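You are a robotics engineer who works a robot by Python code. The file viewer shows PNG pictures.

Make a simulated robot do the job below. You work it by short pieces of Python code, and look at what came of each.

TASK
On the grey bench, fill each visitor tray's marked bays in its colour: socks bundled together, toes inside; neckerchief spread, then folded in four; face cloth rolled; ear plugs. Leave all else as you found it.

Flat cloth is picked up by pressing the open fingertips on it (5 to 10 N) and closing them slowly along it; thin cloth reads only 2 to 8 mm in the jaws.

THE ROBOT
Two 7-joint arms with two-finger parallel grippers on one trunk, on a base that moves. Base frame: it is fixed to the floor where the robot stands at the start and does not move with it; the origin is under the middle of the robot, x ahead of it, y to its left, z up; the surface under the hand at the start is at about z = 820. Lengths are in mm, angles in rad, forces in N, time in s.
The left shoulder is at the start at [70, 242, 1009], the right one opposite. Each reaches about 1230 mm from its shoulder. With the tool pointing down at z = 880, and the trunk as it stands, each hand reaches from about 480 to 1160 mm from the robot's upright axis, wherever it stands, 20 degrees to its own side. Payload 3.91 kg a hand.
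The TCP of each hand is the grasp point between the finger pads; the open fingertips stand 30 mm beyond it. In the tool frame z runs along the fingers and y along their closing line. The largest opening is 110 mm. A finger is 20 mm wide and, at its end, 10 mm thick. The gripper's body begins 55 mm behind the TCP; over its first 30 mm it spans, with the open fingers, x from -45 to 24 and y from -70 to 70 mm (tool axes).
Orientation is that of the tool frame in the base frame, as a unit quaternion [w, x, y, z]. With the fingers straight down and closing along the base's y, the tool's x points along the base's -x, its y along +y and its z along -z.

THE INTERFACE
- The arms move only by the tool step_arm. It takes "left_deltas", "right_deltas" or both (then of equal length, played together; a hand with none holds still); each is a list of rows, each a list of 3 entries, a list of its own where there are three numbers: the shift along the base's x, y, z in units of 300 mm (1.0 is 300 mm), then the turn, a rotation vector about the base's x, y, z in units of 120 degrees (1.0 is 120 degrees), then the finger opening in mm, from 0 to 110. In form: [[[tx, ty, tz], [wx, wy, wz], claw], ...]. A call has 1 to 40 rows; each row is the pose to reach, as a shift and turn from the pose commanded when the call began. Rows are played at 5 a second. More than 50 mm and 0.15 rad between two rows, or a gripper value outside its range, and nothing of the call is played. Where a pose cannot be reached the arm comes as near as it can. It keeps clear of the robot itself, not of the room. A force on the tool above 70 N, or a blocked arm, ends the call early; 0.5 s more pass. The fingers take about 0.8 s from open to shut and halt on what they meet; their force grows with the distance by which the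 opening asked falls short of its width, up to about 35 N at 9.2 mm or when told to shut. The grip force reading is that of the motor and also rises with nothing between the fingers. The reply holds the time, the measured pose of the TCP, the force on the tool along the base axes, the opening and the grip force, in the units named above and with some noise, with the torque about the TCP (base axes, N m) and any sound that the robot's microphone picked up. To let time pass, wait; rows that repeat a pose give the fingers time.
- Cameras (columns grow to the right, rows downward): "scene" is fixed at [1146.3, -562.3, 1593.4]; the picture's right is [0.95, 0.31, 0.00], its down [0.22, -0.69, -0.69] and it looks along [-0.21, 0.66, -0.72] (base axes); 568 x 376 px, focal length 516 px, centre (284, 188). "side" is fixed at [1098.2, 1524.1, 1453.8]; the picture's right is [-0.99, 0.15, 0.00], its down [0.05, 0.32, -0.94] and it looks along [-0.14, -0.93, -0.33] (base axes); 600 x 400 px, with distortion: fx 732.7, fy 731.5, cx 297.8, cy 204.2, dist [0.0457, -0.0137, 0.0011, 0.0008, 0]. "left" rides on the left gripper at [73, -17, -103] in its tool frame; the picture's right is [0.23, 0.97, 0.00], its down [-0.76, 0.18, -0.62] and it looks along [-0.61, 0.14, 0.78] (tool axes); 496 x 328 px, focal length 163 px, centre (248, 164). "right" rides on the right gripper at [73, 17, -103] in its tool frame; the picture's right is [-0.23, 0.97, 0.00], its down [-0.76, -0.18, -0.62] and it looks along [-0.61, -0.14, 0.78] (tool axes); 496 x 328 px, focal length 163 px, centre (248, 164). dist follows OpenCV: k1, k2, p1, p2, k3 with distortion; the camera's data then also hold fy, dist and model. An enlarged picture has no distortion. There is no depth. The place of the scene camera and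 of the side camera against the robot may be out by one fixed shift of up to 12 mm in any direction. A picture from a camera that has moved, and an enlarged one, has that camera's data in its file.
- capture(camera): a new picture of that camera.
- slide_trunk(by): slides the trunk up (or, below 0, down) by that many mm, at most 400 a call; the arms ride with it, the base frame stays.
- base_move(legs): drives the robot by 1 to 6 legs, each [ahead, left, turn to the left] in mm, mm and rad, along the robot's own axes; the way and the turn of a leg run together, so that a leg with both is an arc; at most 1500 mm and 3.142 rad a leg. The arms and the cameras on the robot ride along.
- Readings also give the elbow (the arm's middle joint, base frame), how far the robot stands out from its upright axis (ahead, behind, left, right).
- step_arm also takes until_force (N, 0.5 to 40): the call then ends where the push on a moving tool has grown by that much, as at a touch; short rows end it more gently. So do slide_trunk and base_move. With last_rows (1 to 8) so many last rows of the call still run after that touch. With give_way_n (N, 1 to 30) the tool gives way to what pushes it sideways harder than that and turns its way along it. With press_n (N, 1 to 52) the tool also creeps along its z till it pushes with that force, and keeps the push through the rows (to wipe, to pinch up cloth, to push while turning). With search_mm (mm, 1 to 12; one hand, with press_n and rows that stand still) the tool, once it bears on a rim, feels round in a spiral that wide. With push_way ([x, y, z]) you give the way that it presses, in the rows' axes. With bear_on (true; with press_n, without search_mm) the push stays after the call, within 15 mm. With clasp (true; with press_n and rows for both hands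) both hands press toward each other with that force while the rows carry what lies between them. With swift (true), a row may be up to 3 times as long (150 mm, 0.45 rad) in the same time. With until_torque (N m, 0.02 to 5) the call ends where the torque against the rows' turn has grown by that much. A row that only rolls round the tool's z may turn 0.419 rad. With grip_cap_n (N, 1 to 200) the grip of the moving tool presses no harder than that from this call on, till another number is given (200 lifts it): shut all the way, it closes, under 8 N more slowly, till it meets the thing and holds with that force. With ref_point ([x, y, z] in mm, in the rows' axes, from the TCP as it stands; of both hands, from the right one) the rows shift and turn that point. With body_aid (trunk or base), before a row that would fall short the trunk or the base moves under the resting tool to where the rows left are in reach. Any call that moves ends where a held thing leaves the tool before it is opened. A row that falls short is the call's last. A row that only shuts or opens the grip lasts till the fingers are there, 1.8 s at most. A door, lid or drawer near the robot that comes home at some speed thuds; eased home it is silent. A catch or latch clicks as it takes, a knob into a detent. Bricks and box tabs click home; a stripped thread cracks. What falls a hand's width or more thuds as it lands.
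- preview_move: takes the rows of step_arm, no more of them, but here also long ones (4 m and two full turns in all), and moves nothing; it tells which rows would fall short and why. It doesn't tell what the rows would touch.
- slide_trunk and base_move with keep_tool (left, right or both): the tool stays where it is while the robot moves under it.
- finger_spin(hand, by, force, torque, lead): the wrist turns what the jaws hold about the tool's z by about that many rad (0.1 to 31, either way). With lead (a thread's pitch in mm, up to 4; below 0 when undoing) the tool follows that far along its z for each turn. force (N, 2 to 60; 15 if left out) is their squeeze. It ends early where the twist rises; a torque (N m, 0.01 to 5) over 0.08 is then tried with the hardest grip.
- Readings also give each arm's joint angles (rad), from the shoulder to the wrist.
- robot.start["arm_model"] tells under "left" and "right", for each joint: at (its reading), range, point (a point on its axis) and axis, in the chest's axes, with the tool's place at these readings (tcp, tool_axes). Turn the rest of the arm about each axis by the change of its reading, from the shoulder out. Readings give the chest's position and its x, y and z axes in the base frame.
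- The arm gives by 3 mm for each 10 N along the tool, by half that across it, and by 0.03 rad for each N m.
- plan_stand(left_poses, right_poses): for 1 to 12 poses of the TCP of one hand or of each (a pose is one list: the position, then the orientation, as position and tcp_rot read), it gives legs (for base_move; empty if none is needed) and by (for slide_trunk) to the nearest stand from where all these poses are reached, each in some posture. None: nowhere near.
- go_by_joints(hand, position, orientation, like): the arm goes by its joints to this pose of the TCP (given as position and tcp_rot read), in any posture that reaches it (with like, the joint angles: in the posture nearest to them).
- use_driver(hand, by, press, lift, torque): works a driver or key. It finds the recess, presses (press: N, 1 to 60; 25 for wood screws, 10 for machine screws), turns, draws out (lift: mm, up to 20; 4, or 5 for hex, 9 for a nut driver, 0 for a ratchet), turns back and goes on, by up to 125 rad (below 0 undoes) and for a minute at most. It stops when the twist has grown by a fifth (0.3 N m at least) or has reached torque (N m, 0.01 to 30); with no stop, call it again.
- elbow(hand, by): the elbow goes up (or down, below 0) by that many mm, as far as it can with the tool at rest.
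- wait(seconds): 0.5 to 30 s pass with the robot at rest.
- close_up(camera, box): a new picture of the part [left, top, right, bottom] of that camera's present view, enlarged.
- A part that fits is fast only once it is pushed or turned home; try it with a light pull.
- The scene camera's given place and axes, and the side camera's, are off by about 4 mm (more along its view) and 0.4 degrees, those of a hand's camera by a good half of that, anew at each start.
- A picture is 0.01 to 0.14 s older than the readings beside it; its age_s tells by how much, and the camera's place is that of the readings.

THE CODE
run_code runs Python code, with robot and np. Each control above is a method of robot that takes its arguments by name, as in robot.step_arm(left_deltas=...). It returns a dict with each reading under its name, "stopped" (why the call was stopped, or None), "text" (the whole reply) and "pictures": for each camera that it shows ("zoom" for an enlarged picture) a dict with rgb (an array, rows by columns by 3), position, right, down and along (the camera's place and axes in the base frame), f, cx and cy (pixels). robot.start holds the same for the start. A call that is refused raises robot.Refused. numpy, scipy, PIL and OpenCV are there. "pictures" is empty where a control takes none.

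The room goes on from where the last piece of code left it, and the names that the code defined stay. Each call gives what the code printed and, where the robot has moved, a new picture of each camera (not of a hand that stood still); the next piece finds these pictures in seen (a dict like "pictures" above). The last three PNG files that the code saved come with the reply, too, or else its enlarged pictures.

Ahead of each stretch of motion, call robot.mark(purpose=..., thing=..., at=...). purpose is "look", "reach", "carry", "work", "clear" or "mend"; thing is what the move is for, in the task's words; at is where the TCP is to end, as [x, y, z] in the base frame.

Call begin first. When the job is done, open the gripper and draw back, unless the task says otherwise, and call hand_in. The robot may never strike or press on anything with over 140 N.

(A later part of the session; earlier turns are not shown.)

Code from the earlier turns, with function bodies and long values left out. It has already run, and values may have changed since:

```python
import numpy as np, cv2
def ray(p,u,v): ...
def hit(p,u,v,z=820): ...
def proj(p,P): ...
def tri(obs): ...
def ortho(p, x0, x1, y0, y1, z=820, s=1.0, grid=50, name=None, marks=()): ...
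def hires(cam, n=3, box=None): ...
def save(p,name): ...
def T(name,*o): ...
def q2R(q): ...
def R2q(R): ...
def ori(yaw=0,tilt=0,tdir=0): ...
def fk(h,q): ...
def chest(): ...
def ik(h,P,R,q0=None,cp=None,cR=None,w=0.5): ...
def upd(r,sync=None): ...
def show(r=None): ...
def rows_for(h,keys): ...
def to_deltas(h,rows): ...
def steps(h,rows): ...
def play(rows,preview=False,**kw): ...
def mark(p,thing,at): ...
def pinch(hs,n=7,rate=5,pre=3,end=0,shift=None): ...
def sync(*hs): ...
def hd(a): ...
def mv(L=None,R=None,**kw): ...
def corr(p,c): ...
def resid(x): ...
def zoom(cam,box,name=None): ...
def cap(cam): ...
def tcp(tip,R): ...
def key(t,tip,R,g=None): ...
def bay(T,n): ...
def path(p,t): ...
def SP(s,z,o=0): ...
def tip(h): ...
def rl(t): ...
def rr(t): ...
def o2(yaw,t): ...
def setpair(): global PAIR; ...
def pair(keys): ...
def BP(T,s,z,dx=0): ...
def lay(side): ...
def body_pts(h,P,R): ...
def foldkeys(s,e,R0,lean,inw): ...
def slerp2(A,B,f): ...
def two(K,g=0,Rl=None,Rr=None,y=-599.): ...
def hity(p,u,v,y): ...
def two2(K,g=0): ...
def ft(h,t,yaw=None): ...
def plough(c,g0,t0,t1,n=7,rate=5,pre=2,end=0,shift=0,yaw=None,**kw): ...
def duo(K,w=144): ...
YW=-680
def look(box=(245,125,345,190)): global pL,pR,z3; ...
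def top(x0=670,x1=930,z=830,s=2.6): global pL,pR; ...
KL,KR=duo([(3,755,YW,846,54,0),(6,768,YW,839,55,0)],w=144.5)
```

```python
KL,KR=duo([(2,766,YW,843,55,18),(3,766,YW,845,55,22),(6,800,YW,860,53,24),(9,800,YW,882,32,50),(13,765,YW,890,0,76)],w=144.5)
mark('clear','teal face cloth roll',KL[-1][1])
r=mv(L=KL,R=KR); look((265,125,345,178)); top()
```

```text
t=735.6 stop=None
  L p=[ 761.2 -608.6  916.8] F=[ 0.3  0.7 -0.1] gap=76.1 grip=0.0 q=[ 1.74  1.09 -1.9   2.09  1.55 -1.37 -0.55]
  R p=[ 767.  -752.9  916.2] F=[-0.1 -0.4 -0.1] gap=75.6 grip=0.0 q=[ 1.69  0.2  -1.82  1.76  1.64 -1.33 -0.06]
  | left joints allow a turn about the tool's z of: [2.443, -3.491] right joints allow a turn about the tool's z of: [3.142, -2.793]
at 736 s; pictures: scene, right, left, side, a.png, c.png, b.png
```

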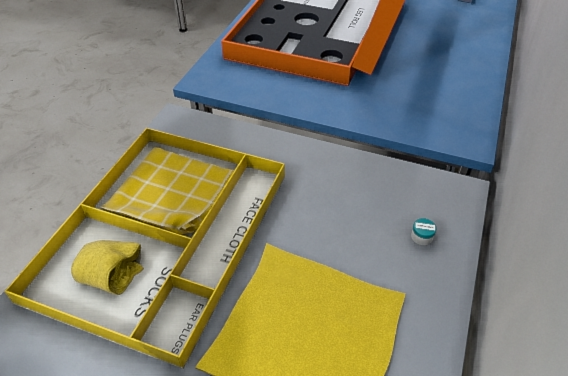

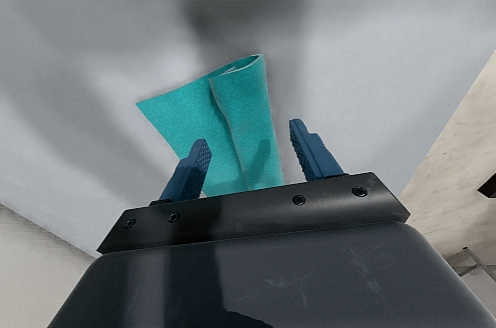

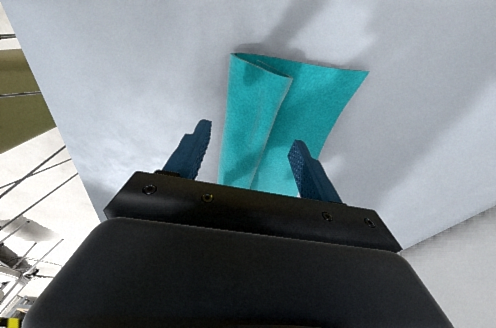

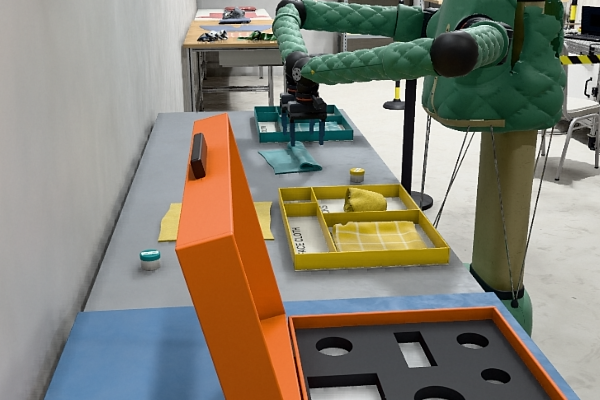

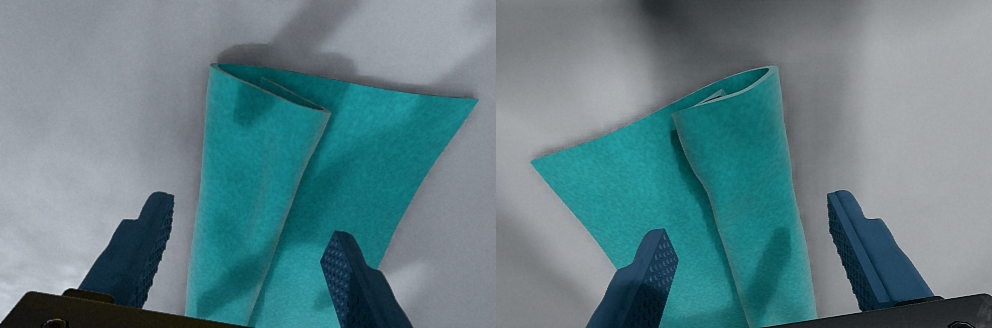

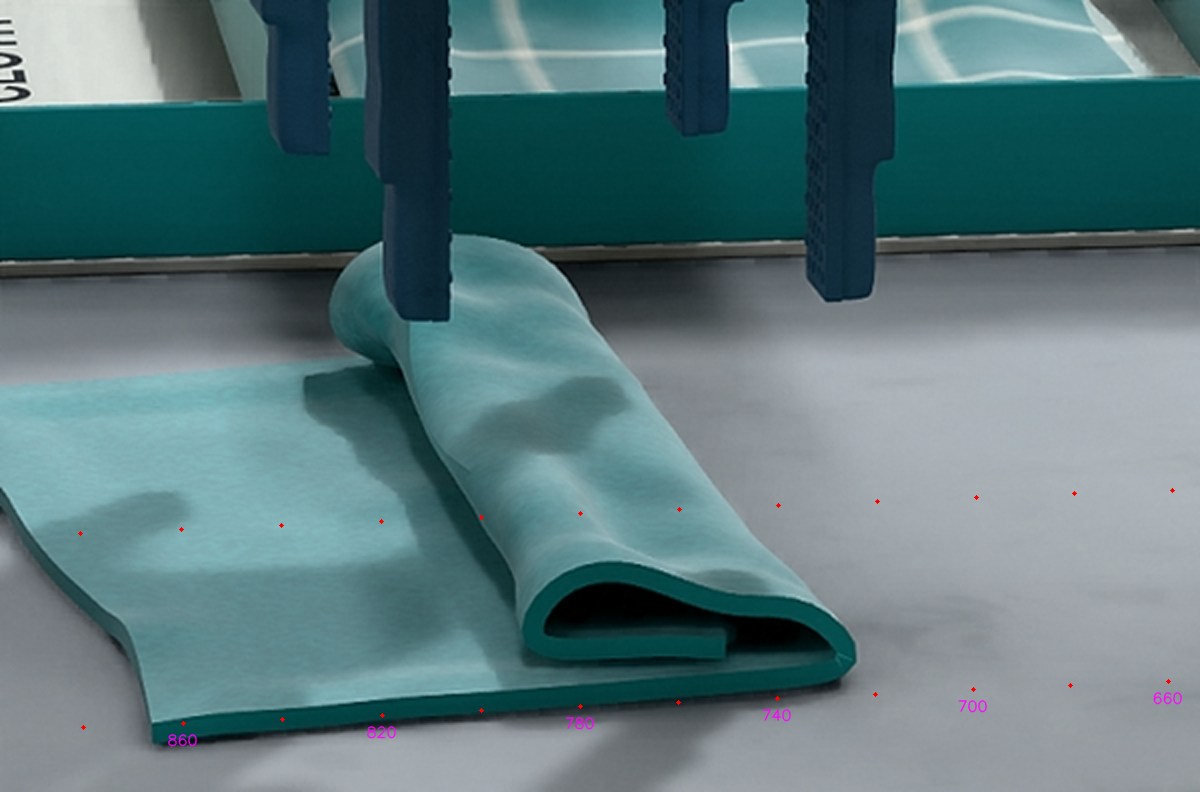

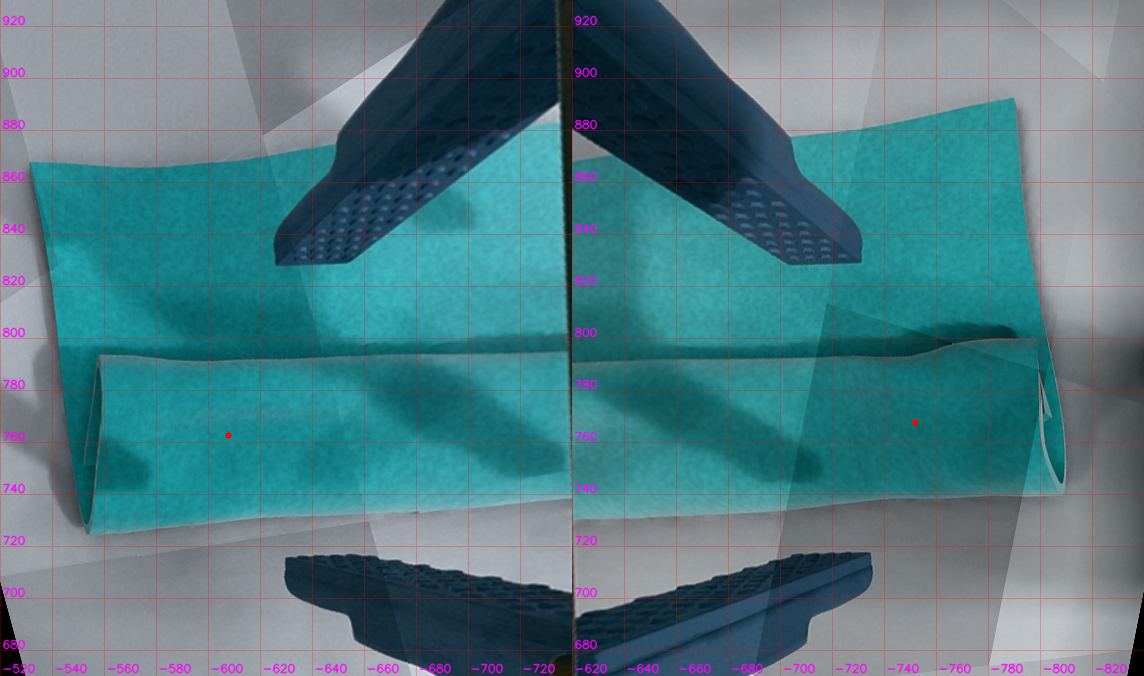

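```python
FY=3.0; YW=-676
KL,KR=duo([(3,764,YW,862,-3,76),(6,764,YW,830,-3.5,76),(8,764,YW,825.5,-3.5,72),(17,746,YW,826,-5,27),(19,745,YW,826,-5,23),(20,745,YW,826,-5,23)],w=144.5)
mark('work','teal face cloth roll',KL[-1][1])
r=mv(L=KL,R=KR); look((265,125,345,178))
```

```text
t=740.1 stop=None
  L p=[ 737.1 -605.1  853.1] F=[0.8 0.3 1.5] gap=21.6 grip=1.1 q=[ 1.68  1.12 -1.96  2.16  1.36 -1.26 -0.46]
  R p=[ 745.3 -748.7  852.4] F=[0.3 0.  1.5] gap=22.6 grip=3.4 q=[ 1.66  0.17 -1.89  1.82  1.48 -1.25  0.04]
  | left joints allow a turn about the tool's z of: [2.443, -3.491] right joints allow a turn about the tool's z of: [2.967, -2.967]
at 740 s; pictures: scene, right, left, side, a.png, c.png
```

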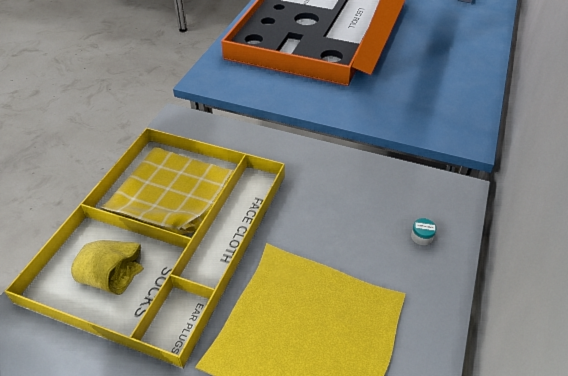

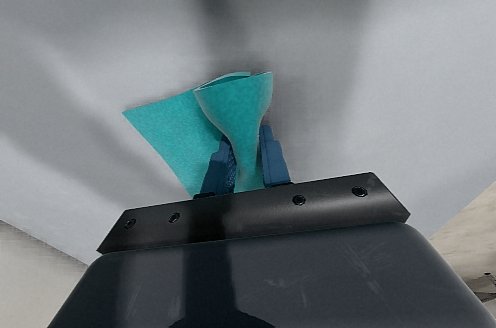

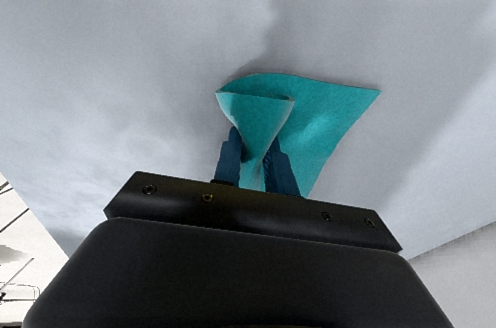

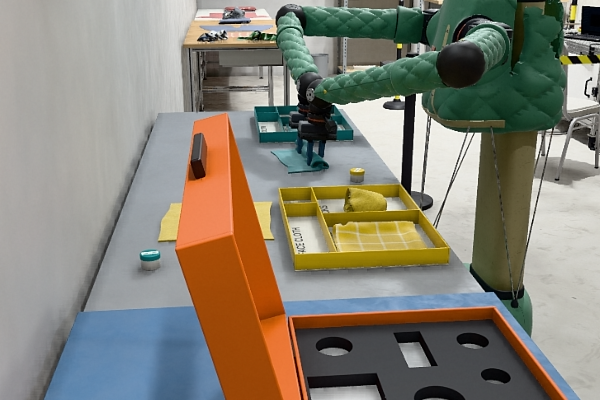

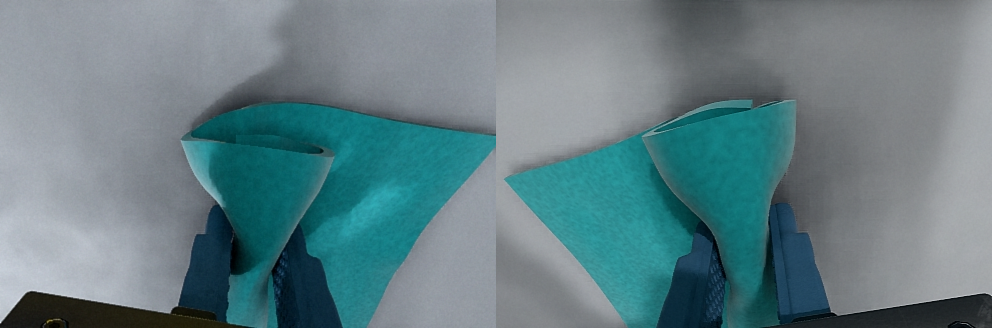

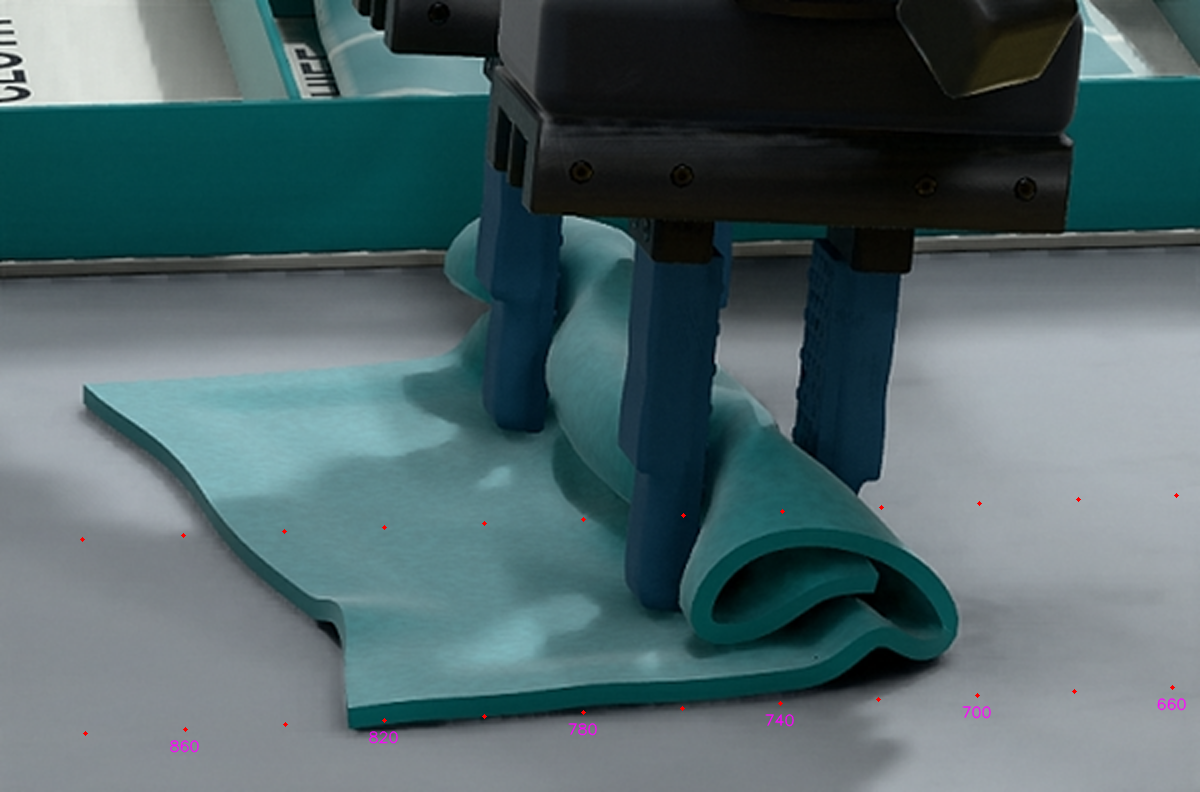

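```python
KL,KR=duo([(1,746,YW,826,-4,27),(8,764,YW,826,-3.5,66),(9,766,YW,830,-4,72),(12,764,YW,852,-6,72)],w=144.5)
mark('mend','teal face cloth roll',KL[-1][1])
r=mv(L=KL,R=KR); look((265,125,345,178)); top()
```

```text
t=743.0 stop=None
  L p=[ 756.3 -605.   879.2] F=[ 0.3  0.7 -0.1] gap=72.5 grip=0.0 q=[ 1.7   1.11 -1.92  2.13  1.39 -1.28 -0.48]
  R p=[ 763.8 -748.4  878.3] F=[-0.3 -0.5  0. ] gap=72.5 grip=0.1 q=[ 1.68  0.18 -1.87  1.8   1.5  -1.27  0.01]
  | left joints allow a turn about the tool's z of: [2.443, -3.491] right joints allow a turn about the tool's z of: [2.967, -2.967]
at 743 s; pictures: scene, right, left, side, a.png, c.png, b.png
```

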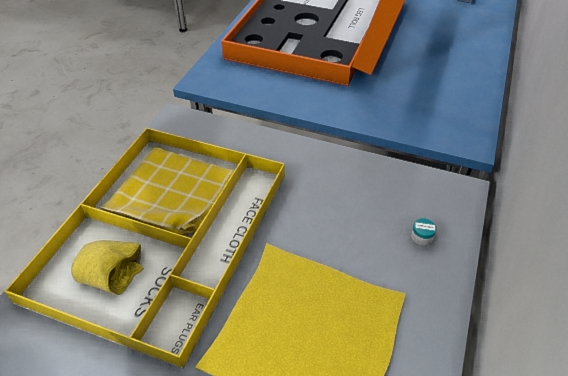

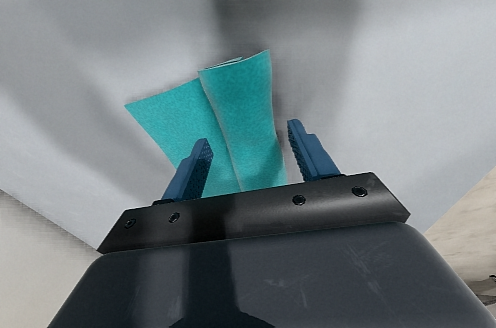

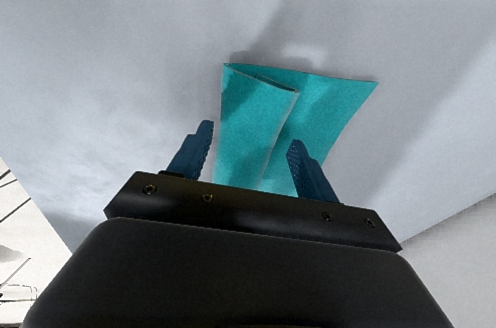

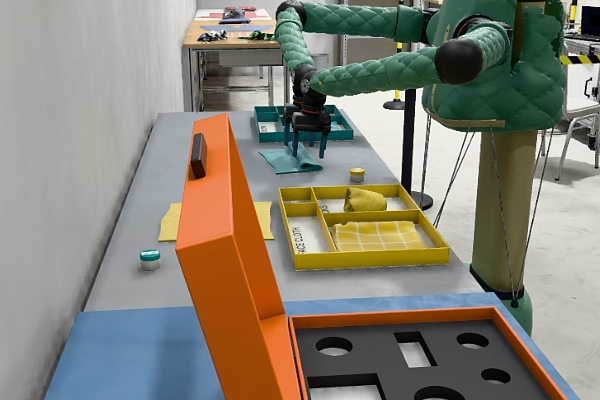

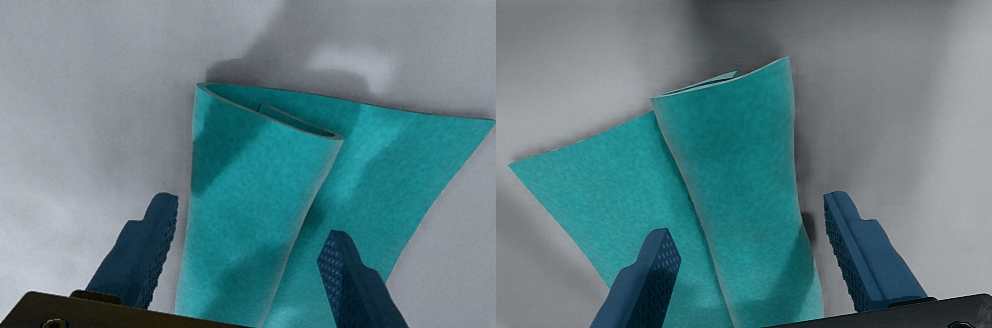

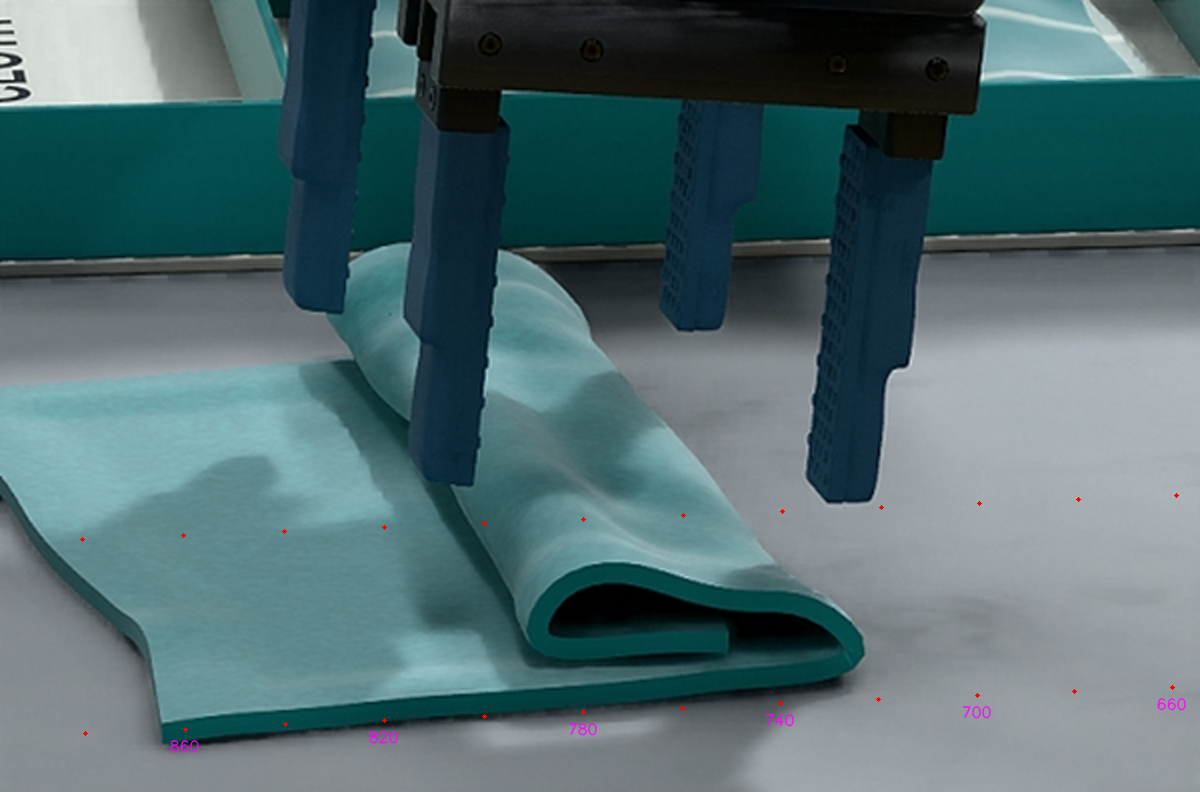

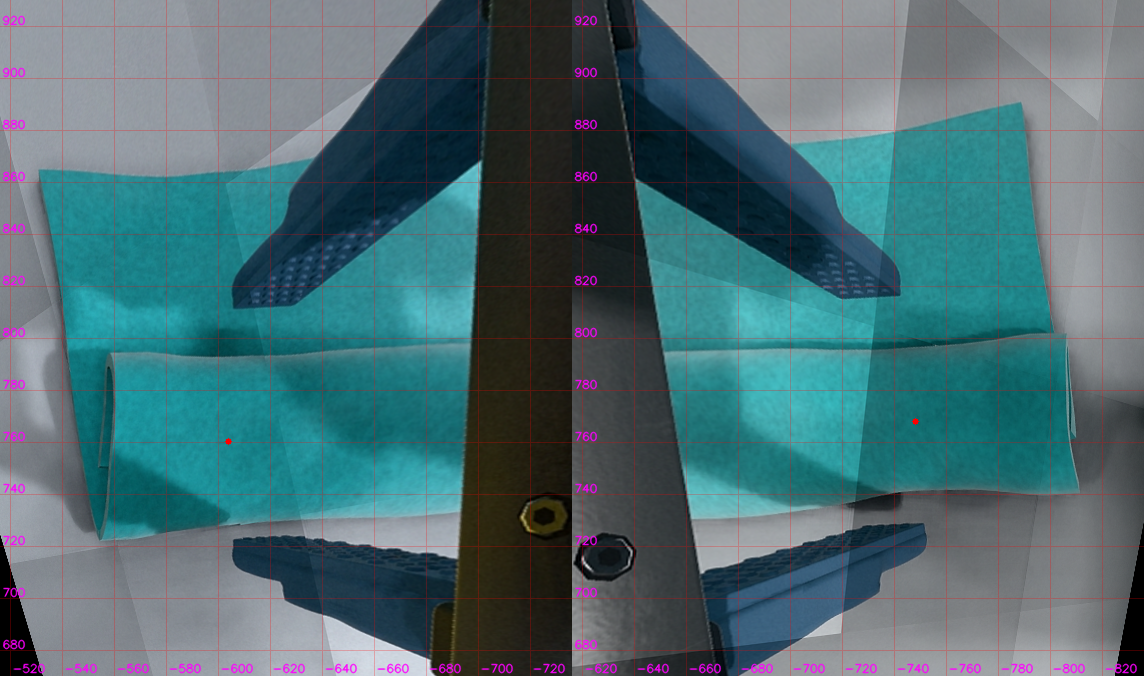

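```python
def duo2(KLs,KRs):
    return ([key(t,[x,y,z],ft('left',tl),g) for t,x,y,z,tl,g in KLs],[key(t,[x,y,z],ft('right',tl),g) for t,x,y,z,tl,g in KRs])
yl,yr=-604,-748
KL,KR=duo2([(2,761,yl,838,-3,72),(4,761,yl,830.5,-3,72),(11,746.5,yl,831,-3,40),(12,746.5,yl,831,-3,40)],
           [(2,769,yr,838,-3,66),(4,769,yr,831,-3,66),(11,756,yr,831.5,-3,36),(12,756,yr,831.5,-3,36)])
mark('work','teal face cloth roll',KL[-1][1])
r=mv(L=KL,R=KR); look((265,125,345,178))
```

```text
t=751.0 stop=None
  L p=[ 743.8 -604.9  857.6] F=[0.4 0.7 0.1] gap=40.6 grip=0.2 q=[ 1.68  1.11 -1.94  2.13  1.4  -1.27 -0.48]
  R p=[ 753.8 -748.5  858.3] F=[ 0.  -0.2  0. ] gap=35.5 grip=0.1 q=[ 1.65  0.18 -1.88  1.79  1.52 -1.26 -0.  ]
  | left joints allow a turn about the tool's z of: [2.443, -3.491] right joints allow a turn about the tool's z of: [2.967, -2.967]
at 751 s; pictures: scene, right, left, side, a.png, c.png
```

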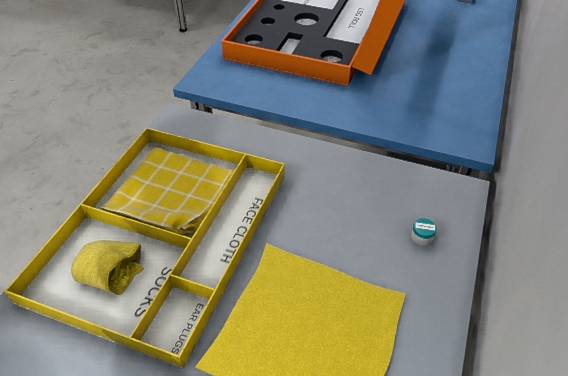

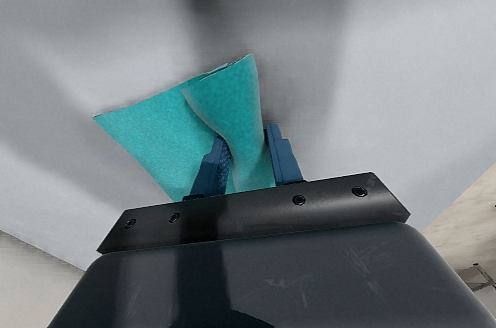

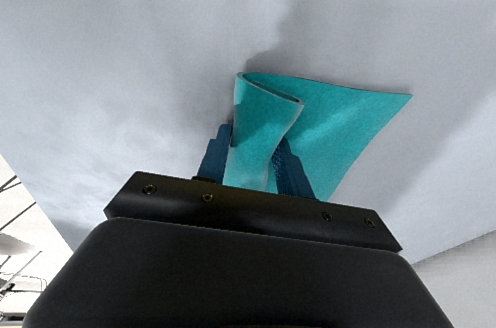

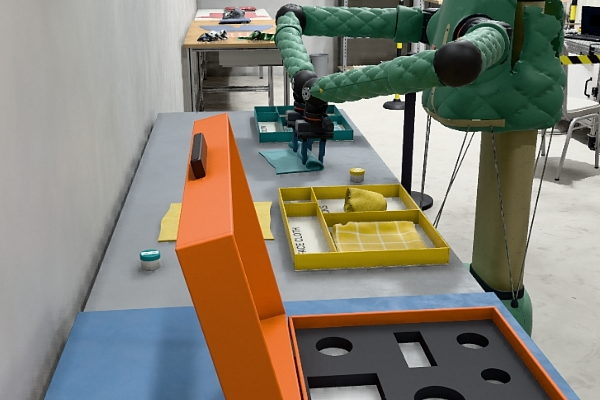

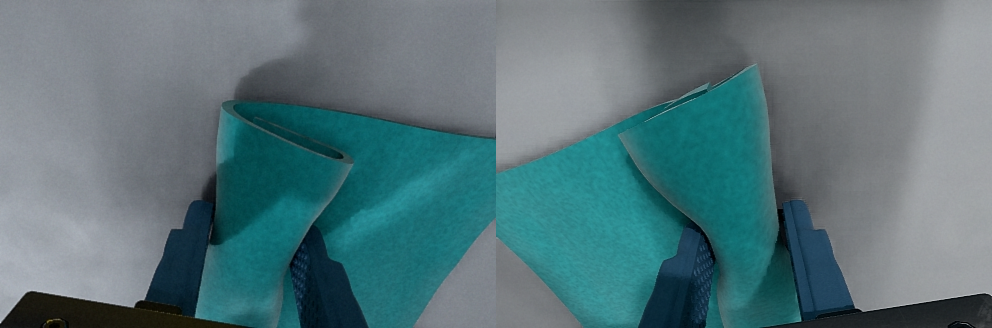

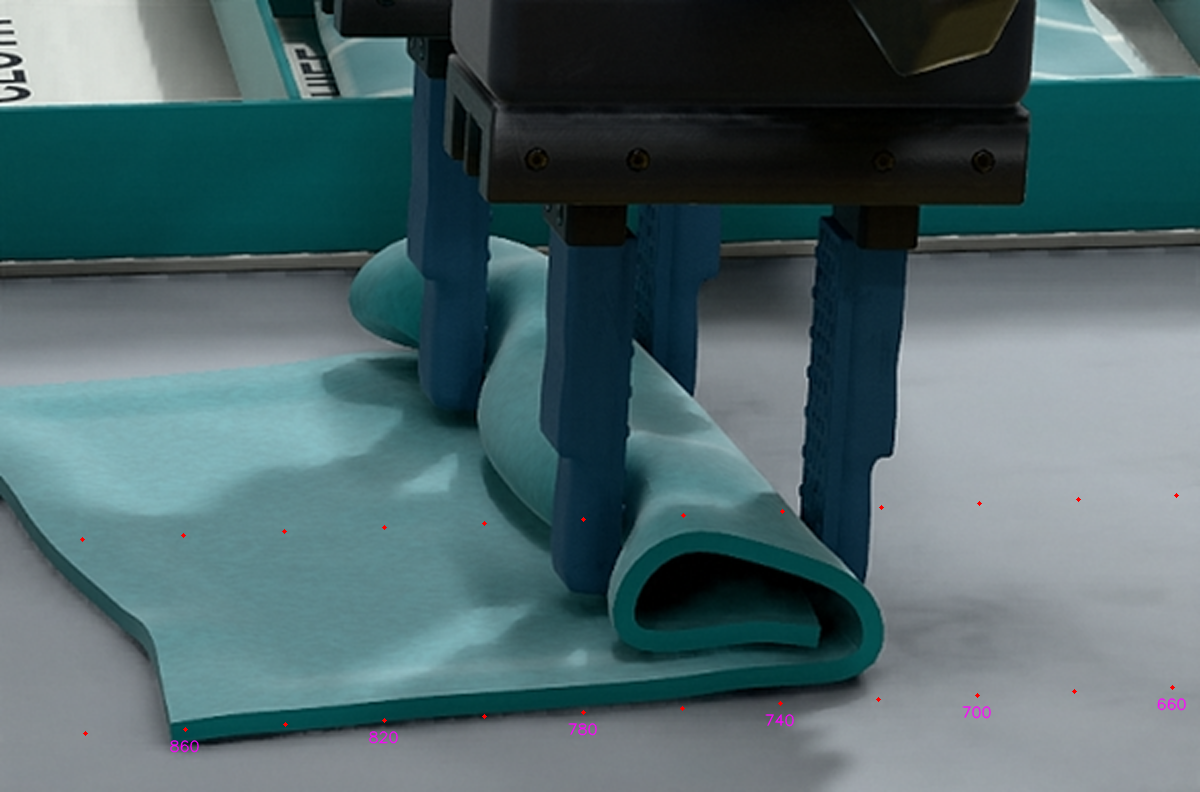

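```python
def stroke(pts,xl,xr,yl,yr):
    """pts: (row, x of the near pad's edge from the start, z, gap)"""
    return duo2([(t,xl+dx+g/2,yl+dx*np.tan(np.radians(FY)),z,0,g) for t,dx,z,g in pts],[(t,xr+dx+g/2,yr+dx*np.tan(np.radians(FY)),z,0,g) for t,dx,z,g in pts])
KL,KR=stroke([(3,5,837,50),(6,16,842,58),(9,36,843,60),(12,62,843,60),(16,97,843.5,60)],726,738,yl,yr)
mark('work','teal face cloth roll',KL[-1][1])
r=mv(L=KL,R=KR); look((255,125,335,178))
```

```text
t=754.8 stop=None
  L p=[ 851.9 -599.5  870.1] F=[0.2 0.5 0. ] gap=58.6 grip=0.2 q=[ 1.68  0.98 -1.91  1.86  1.56 -1.31 -0.65]
  R p=[ 863.9 -742.9  870. ] F=[-0.3 -0.4  0. ] gap=58.6 grip=0.2 q=[ 1.64  0.14 -1.85  1.51  1.64 -1.31 -0.26]
  | left joints allow a turn about the tool's z of: [2.269, -3.665] right joints allow a turn about the tool's z of: [3.316, -2.618]
at 755 s; pictures: scene, right, left, side, a.png, c.png
```

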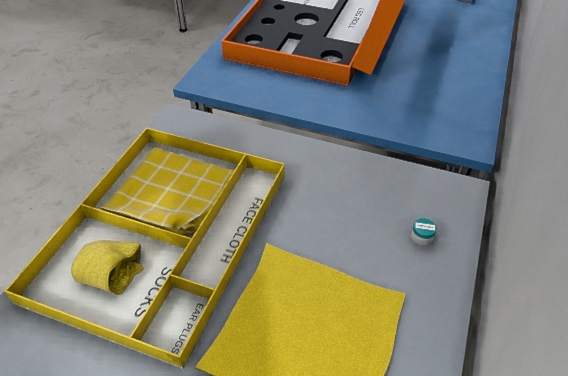

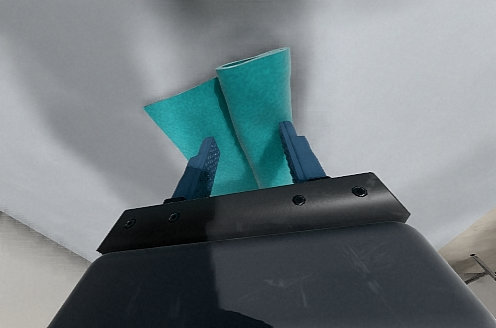

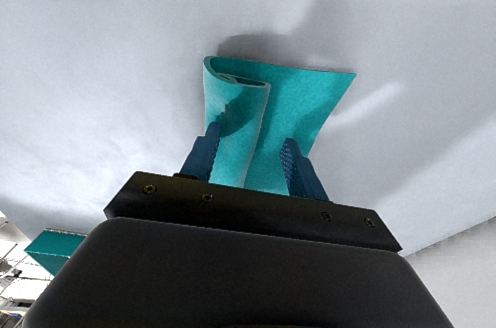

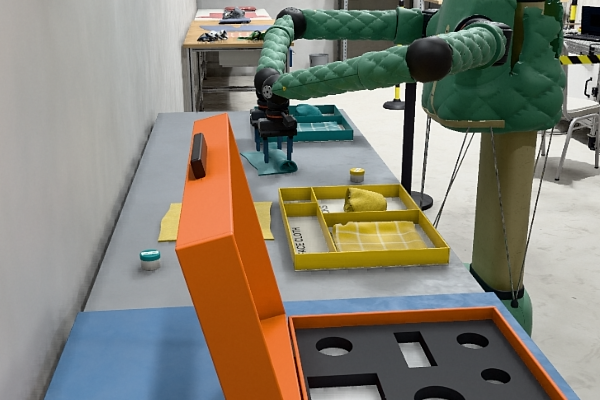

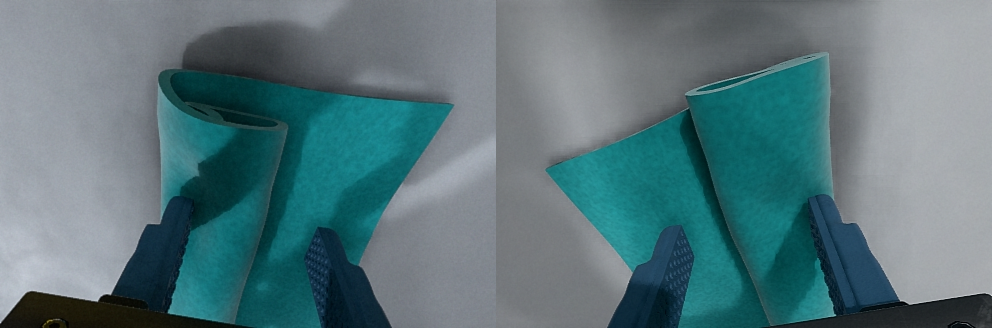

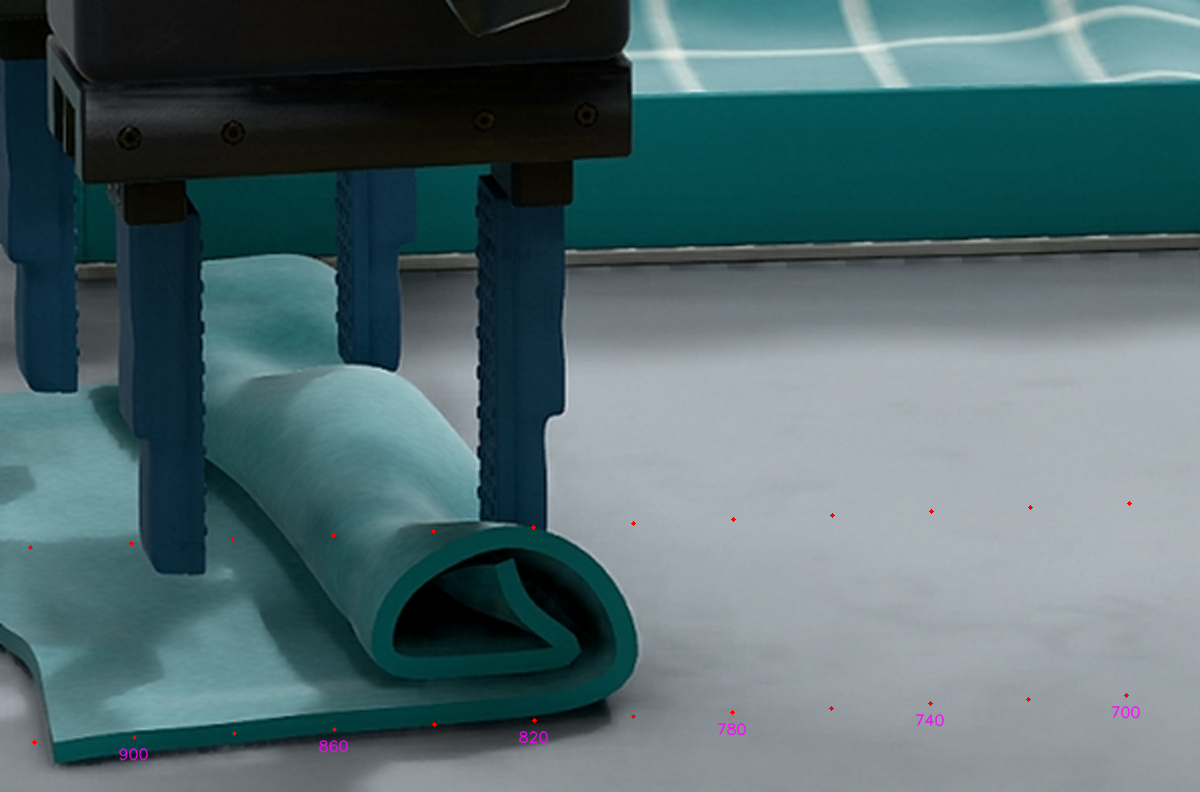

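```python
top(780,1000,z=826)
ZO=2.7
def FR(h,row,y,xF,zF,xR,zR,lift=False):
    """keyframe from the far (F) and near (R) pad edges; heights are real ones"""
    t=np.degrees(np.arctan2(zR-zF,xF-xR))
    for _ in range(3):
        z=zF+(7*np.sin(np.radians(t)) if t>0 else 0); t=np.degrees(np.arctan2(zR-z,xF-xR))
    g=np.hypot(xF-xR,zR-z); xc=(xF+xR)/2
    return key(row,[xc,y+(xc-850)*np.tan(np.radians(FY)),(z+zR)/2+ZO],ft(h,t),g)
print(tip('left'),tip('right'))
```

```text
[ 853.   -598.92  843.5 ] [ 865.   -742.92  843.5 ]
at 755 s; pictures: b.png
```

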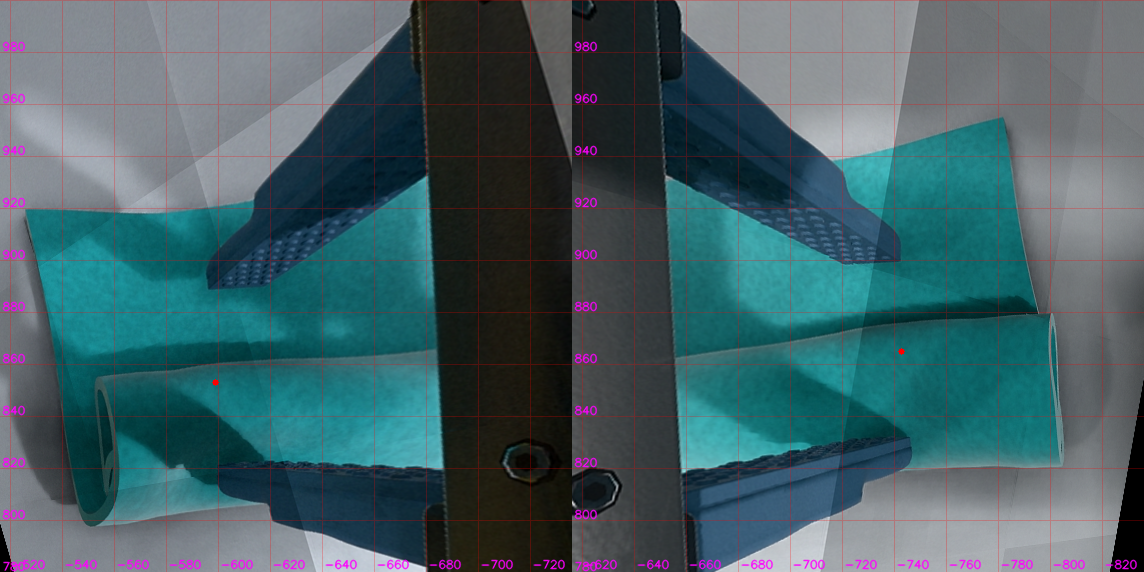

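```python
FY=5.0; ZO=3.2
yl,yr=-599,-744
def both(K,dl,dr):
    """K: (row, xF, zF, xR, zR) for the left hand; the right one is ahead by dl (far) and dr (near)"""
    return [FR('left',t,yl,a,b,c,d) for t,a,b,c,d in K],[FR('right',t,yr,a+dl,b,c+dr,d) for t,a,b,c,d in K]
KL,KR=both([(3,905,831,824,840),(5,908,823.5,824,840),(6,908,823,825,840),(9,908,823,842,841),(12,908,823,858,841),(15,908,823,872,841)],22,14)
r=mv(L=KL,R=KR,preview=True)
if 'every row' in r['text']:
    mark('work','teal face cloth roll',KL[-1][1])
    r=mv(L=KL,R=KR); look((240,125,320,178))
```

```text
left rows 15 max step 6.7 0.045
right rows 15 max step 9.4 0.042
every row is in reach
t=758.1 stop=None
  L p=[ 900.3 -596.   862.2] F=[-1.1  0.7  5.3] gap=38.9 grip=0.2 q=[ 1.63  0.81 -1.9   1.51  1.9  -1.58 -0.84]
  R p=[ 916.7 -737.9  862.2] F=[-1.4 -0.4  3.6] gap=46.1 grip=0.1 q=[ 1.54  0.04 -1.77  1.14  1.9  -1.56 -0.58]
  | left joints allow a turn about the tool's z of: [2.094, -4.014] right joints allow a turn about the tool's z of: [3.84, -2.269]
at 758 s; pictures: scene, right, left, side, a.png, c.png
```

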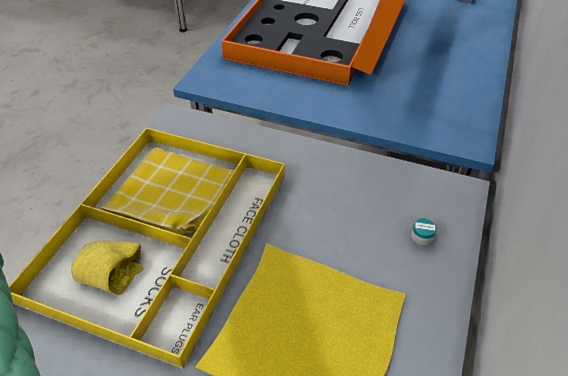

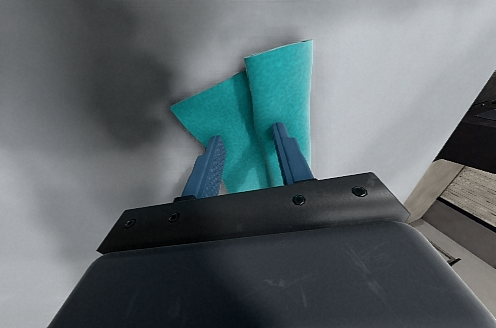

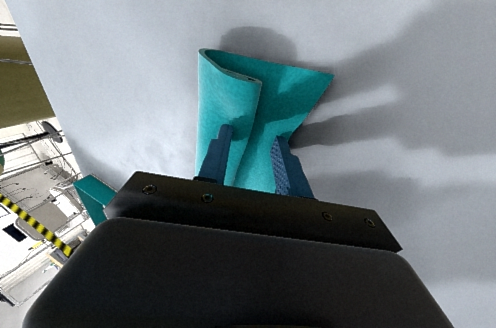

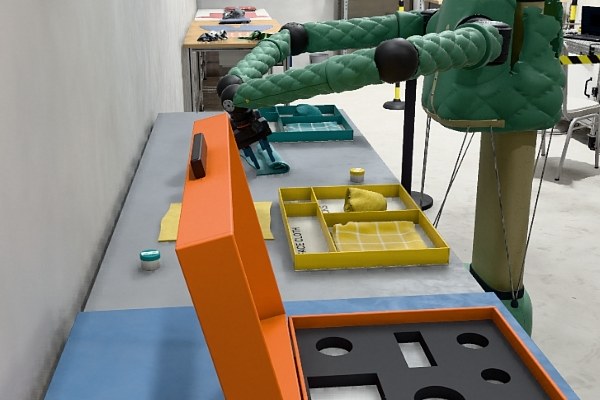

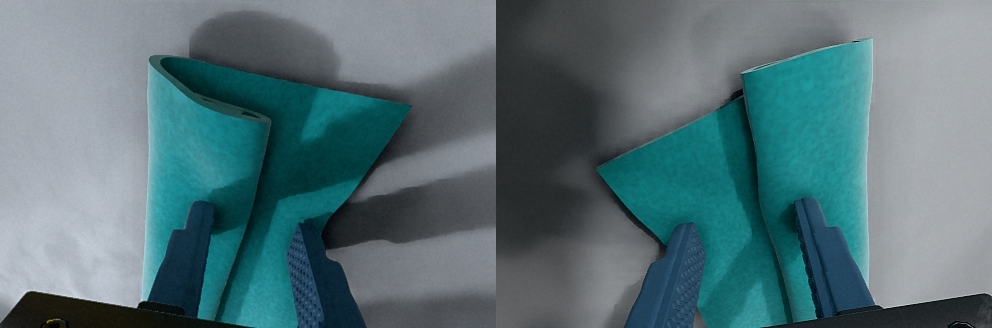

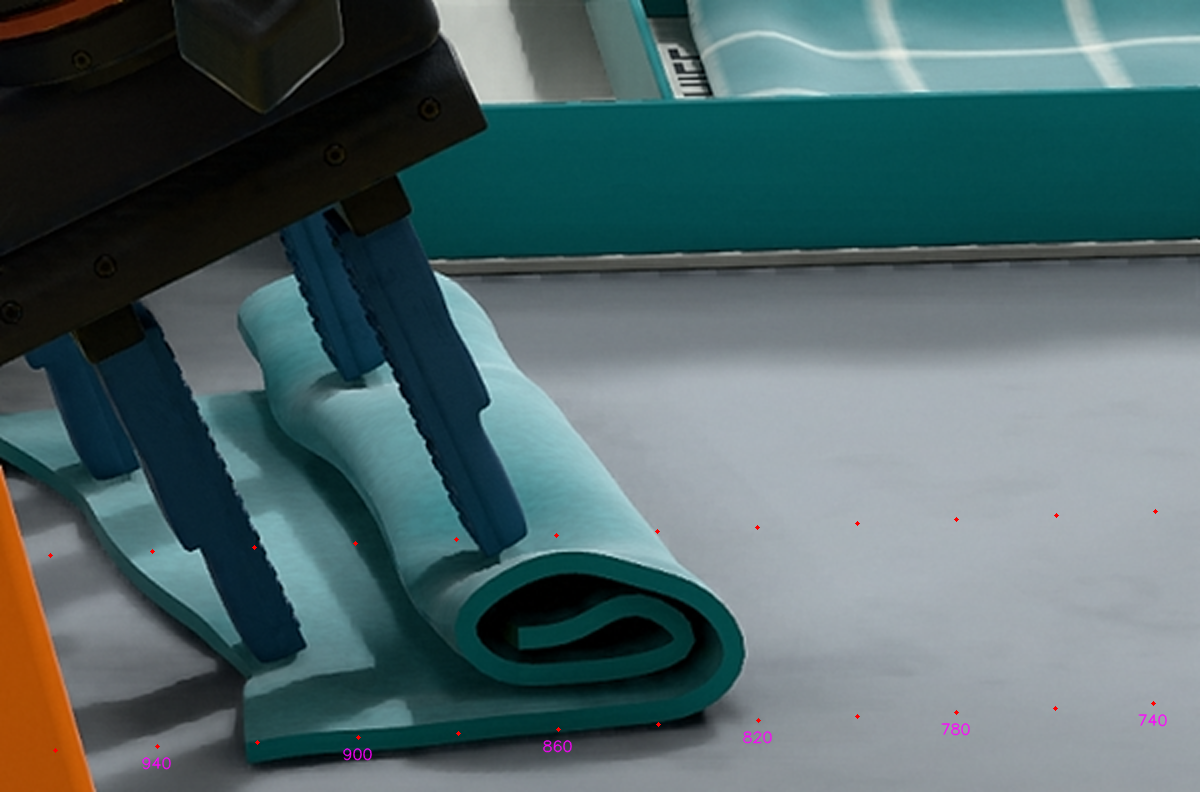

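```python
FY=6.0
KL,KR=both([(2,909,829,866,858),(5,913,828,826,858),(7,913,825,818,842),(9,913,823,820,827),(11,913,823,829,829),(14,913,823,838,838),(17,913,823,853,843),(20,913,823,872,844),(24,913,823,890,846)],22,16)
r=mv(L=KL,R=KR,preview=True)
if 'every row' in r['text']:
    mark('work','teal face cloth roll',KL[-1][1])
    r=mv(L=KL,R=KR); look((235,125,315,178))
```

```text
left rows 24 max step 10.5 0.087
right rows 24 max step 10.1 0.088
every row is in reach
t=763.4 stop=None
  L p=[ 919.9 -593.   861.8] F=[-0.4  1.7  6.1] gap=28.8 grip=0.0 q=[ 1.58  0.71 -1.9   1.29  2.08 -1.8  -0.92]
  R p=[ 936.8 -735.   862.9] F=[-0.4 -0.3  5. ] gap=34.6 grip=0.0 q=[ 1.48 -0.06 -1.73  0.87  2.03 -1.78 -0.73]
  | left joints allow a turn about the tool's z of: [2.094, -4.189] right joints allow a turn about the tool's z of: [4.014, -2.269]
at 763 s; pictures: scene, right, left, side, a.png, c.png
```

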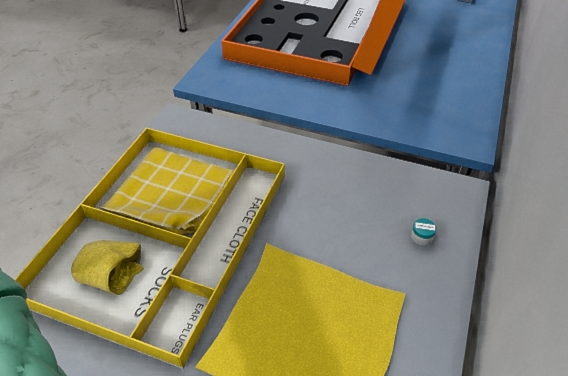

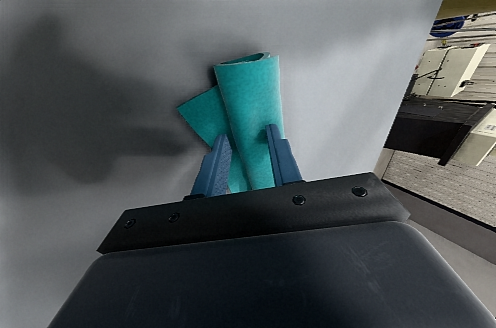

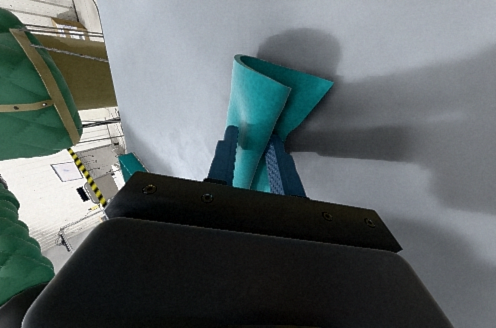

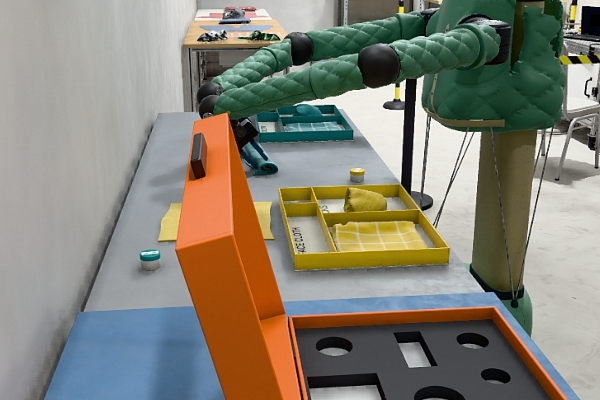

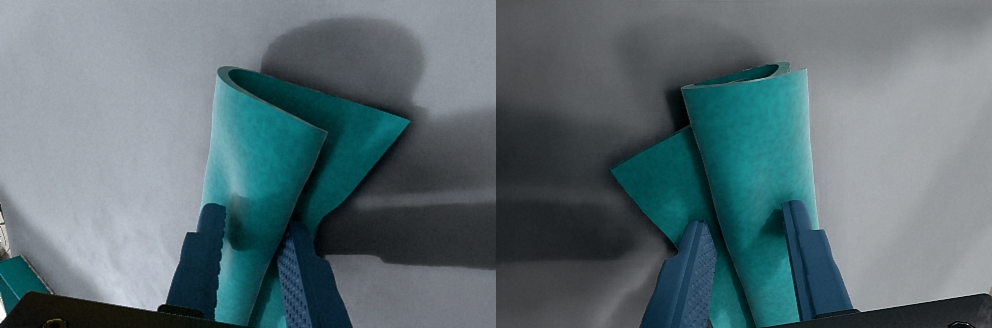

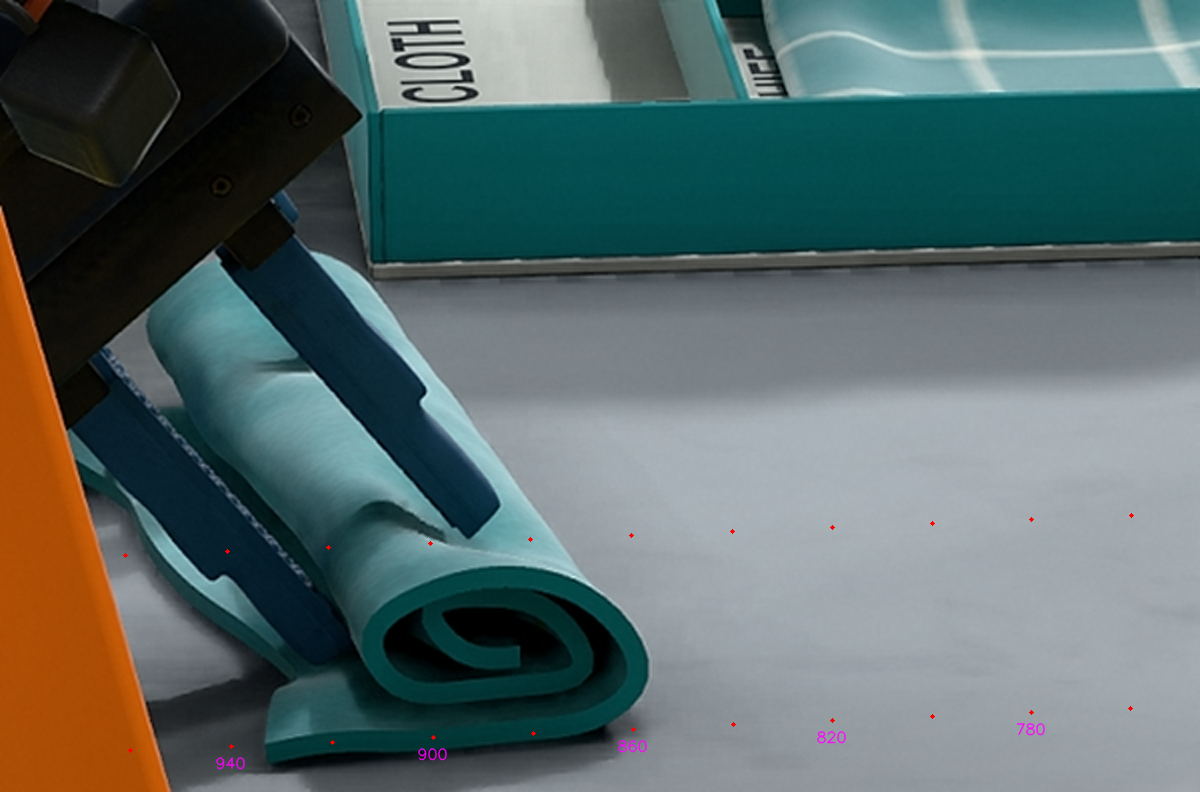

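```python
KL,KR=both([(2,926,828,892,845),(4,950,836,904,843.5),(7,975,842,924,843),(9,975,856,920,862),(12,962,880,884,880)],20,16)
r=mv(L=KL,R=KR,preview=True)
if 'every row' in r['text']:
    mark('work','teal face cloth roll',KL[-1][1])
    r=mv(L=KL,R=KR); look((225,125,305,178)); top(820,1040,z=835)
```

```text
left rows 15 max step 12.0 0.145
right rows 15 max step 12.0 0.112
every row is in reach
t=766.9 stop=None
  L p=[ 922.2 -592.7  909.6] F=[0.  0.8 0.2] gap=77.5 grip=0.1 q=[ 1.73  0.9  -1.9   1.69  1.64 -1.34 -0.7 ]
  R p=[ 940.6 -734.9  909.3] F=[-0.2 -0.5  0. ] gap=81.6 grip=0.1 q=[ 1.66  0.09 -1.83  1.3   1.72 -1.35 -0.48]
  | left joints allow a turn about the tool's z of: [2.269, -3.665] right joints allow a turn about the tool's z of: [3.491, -2.443]
at 767 s; pictures: scene, right, left, side, a.png, c.png, b.png
```

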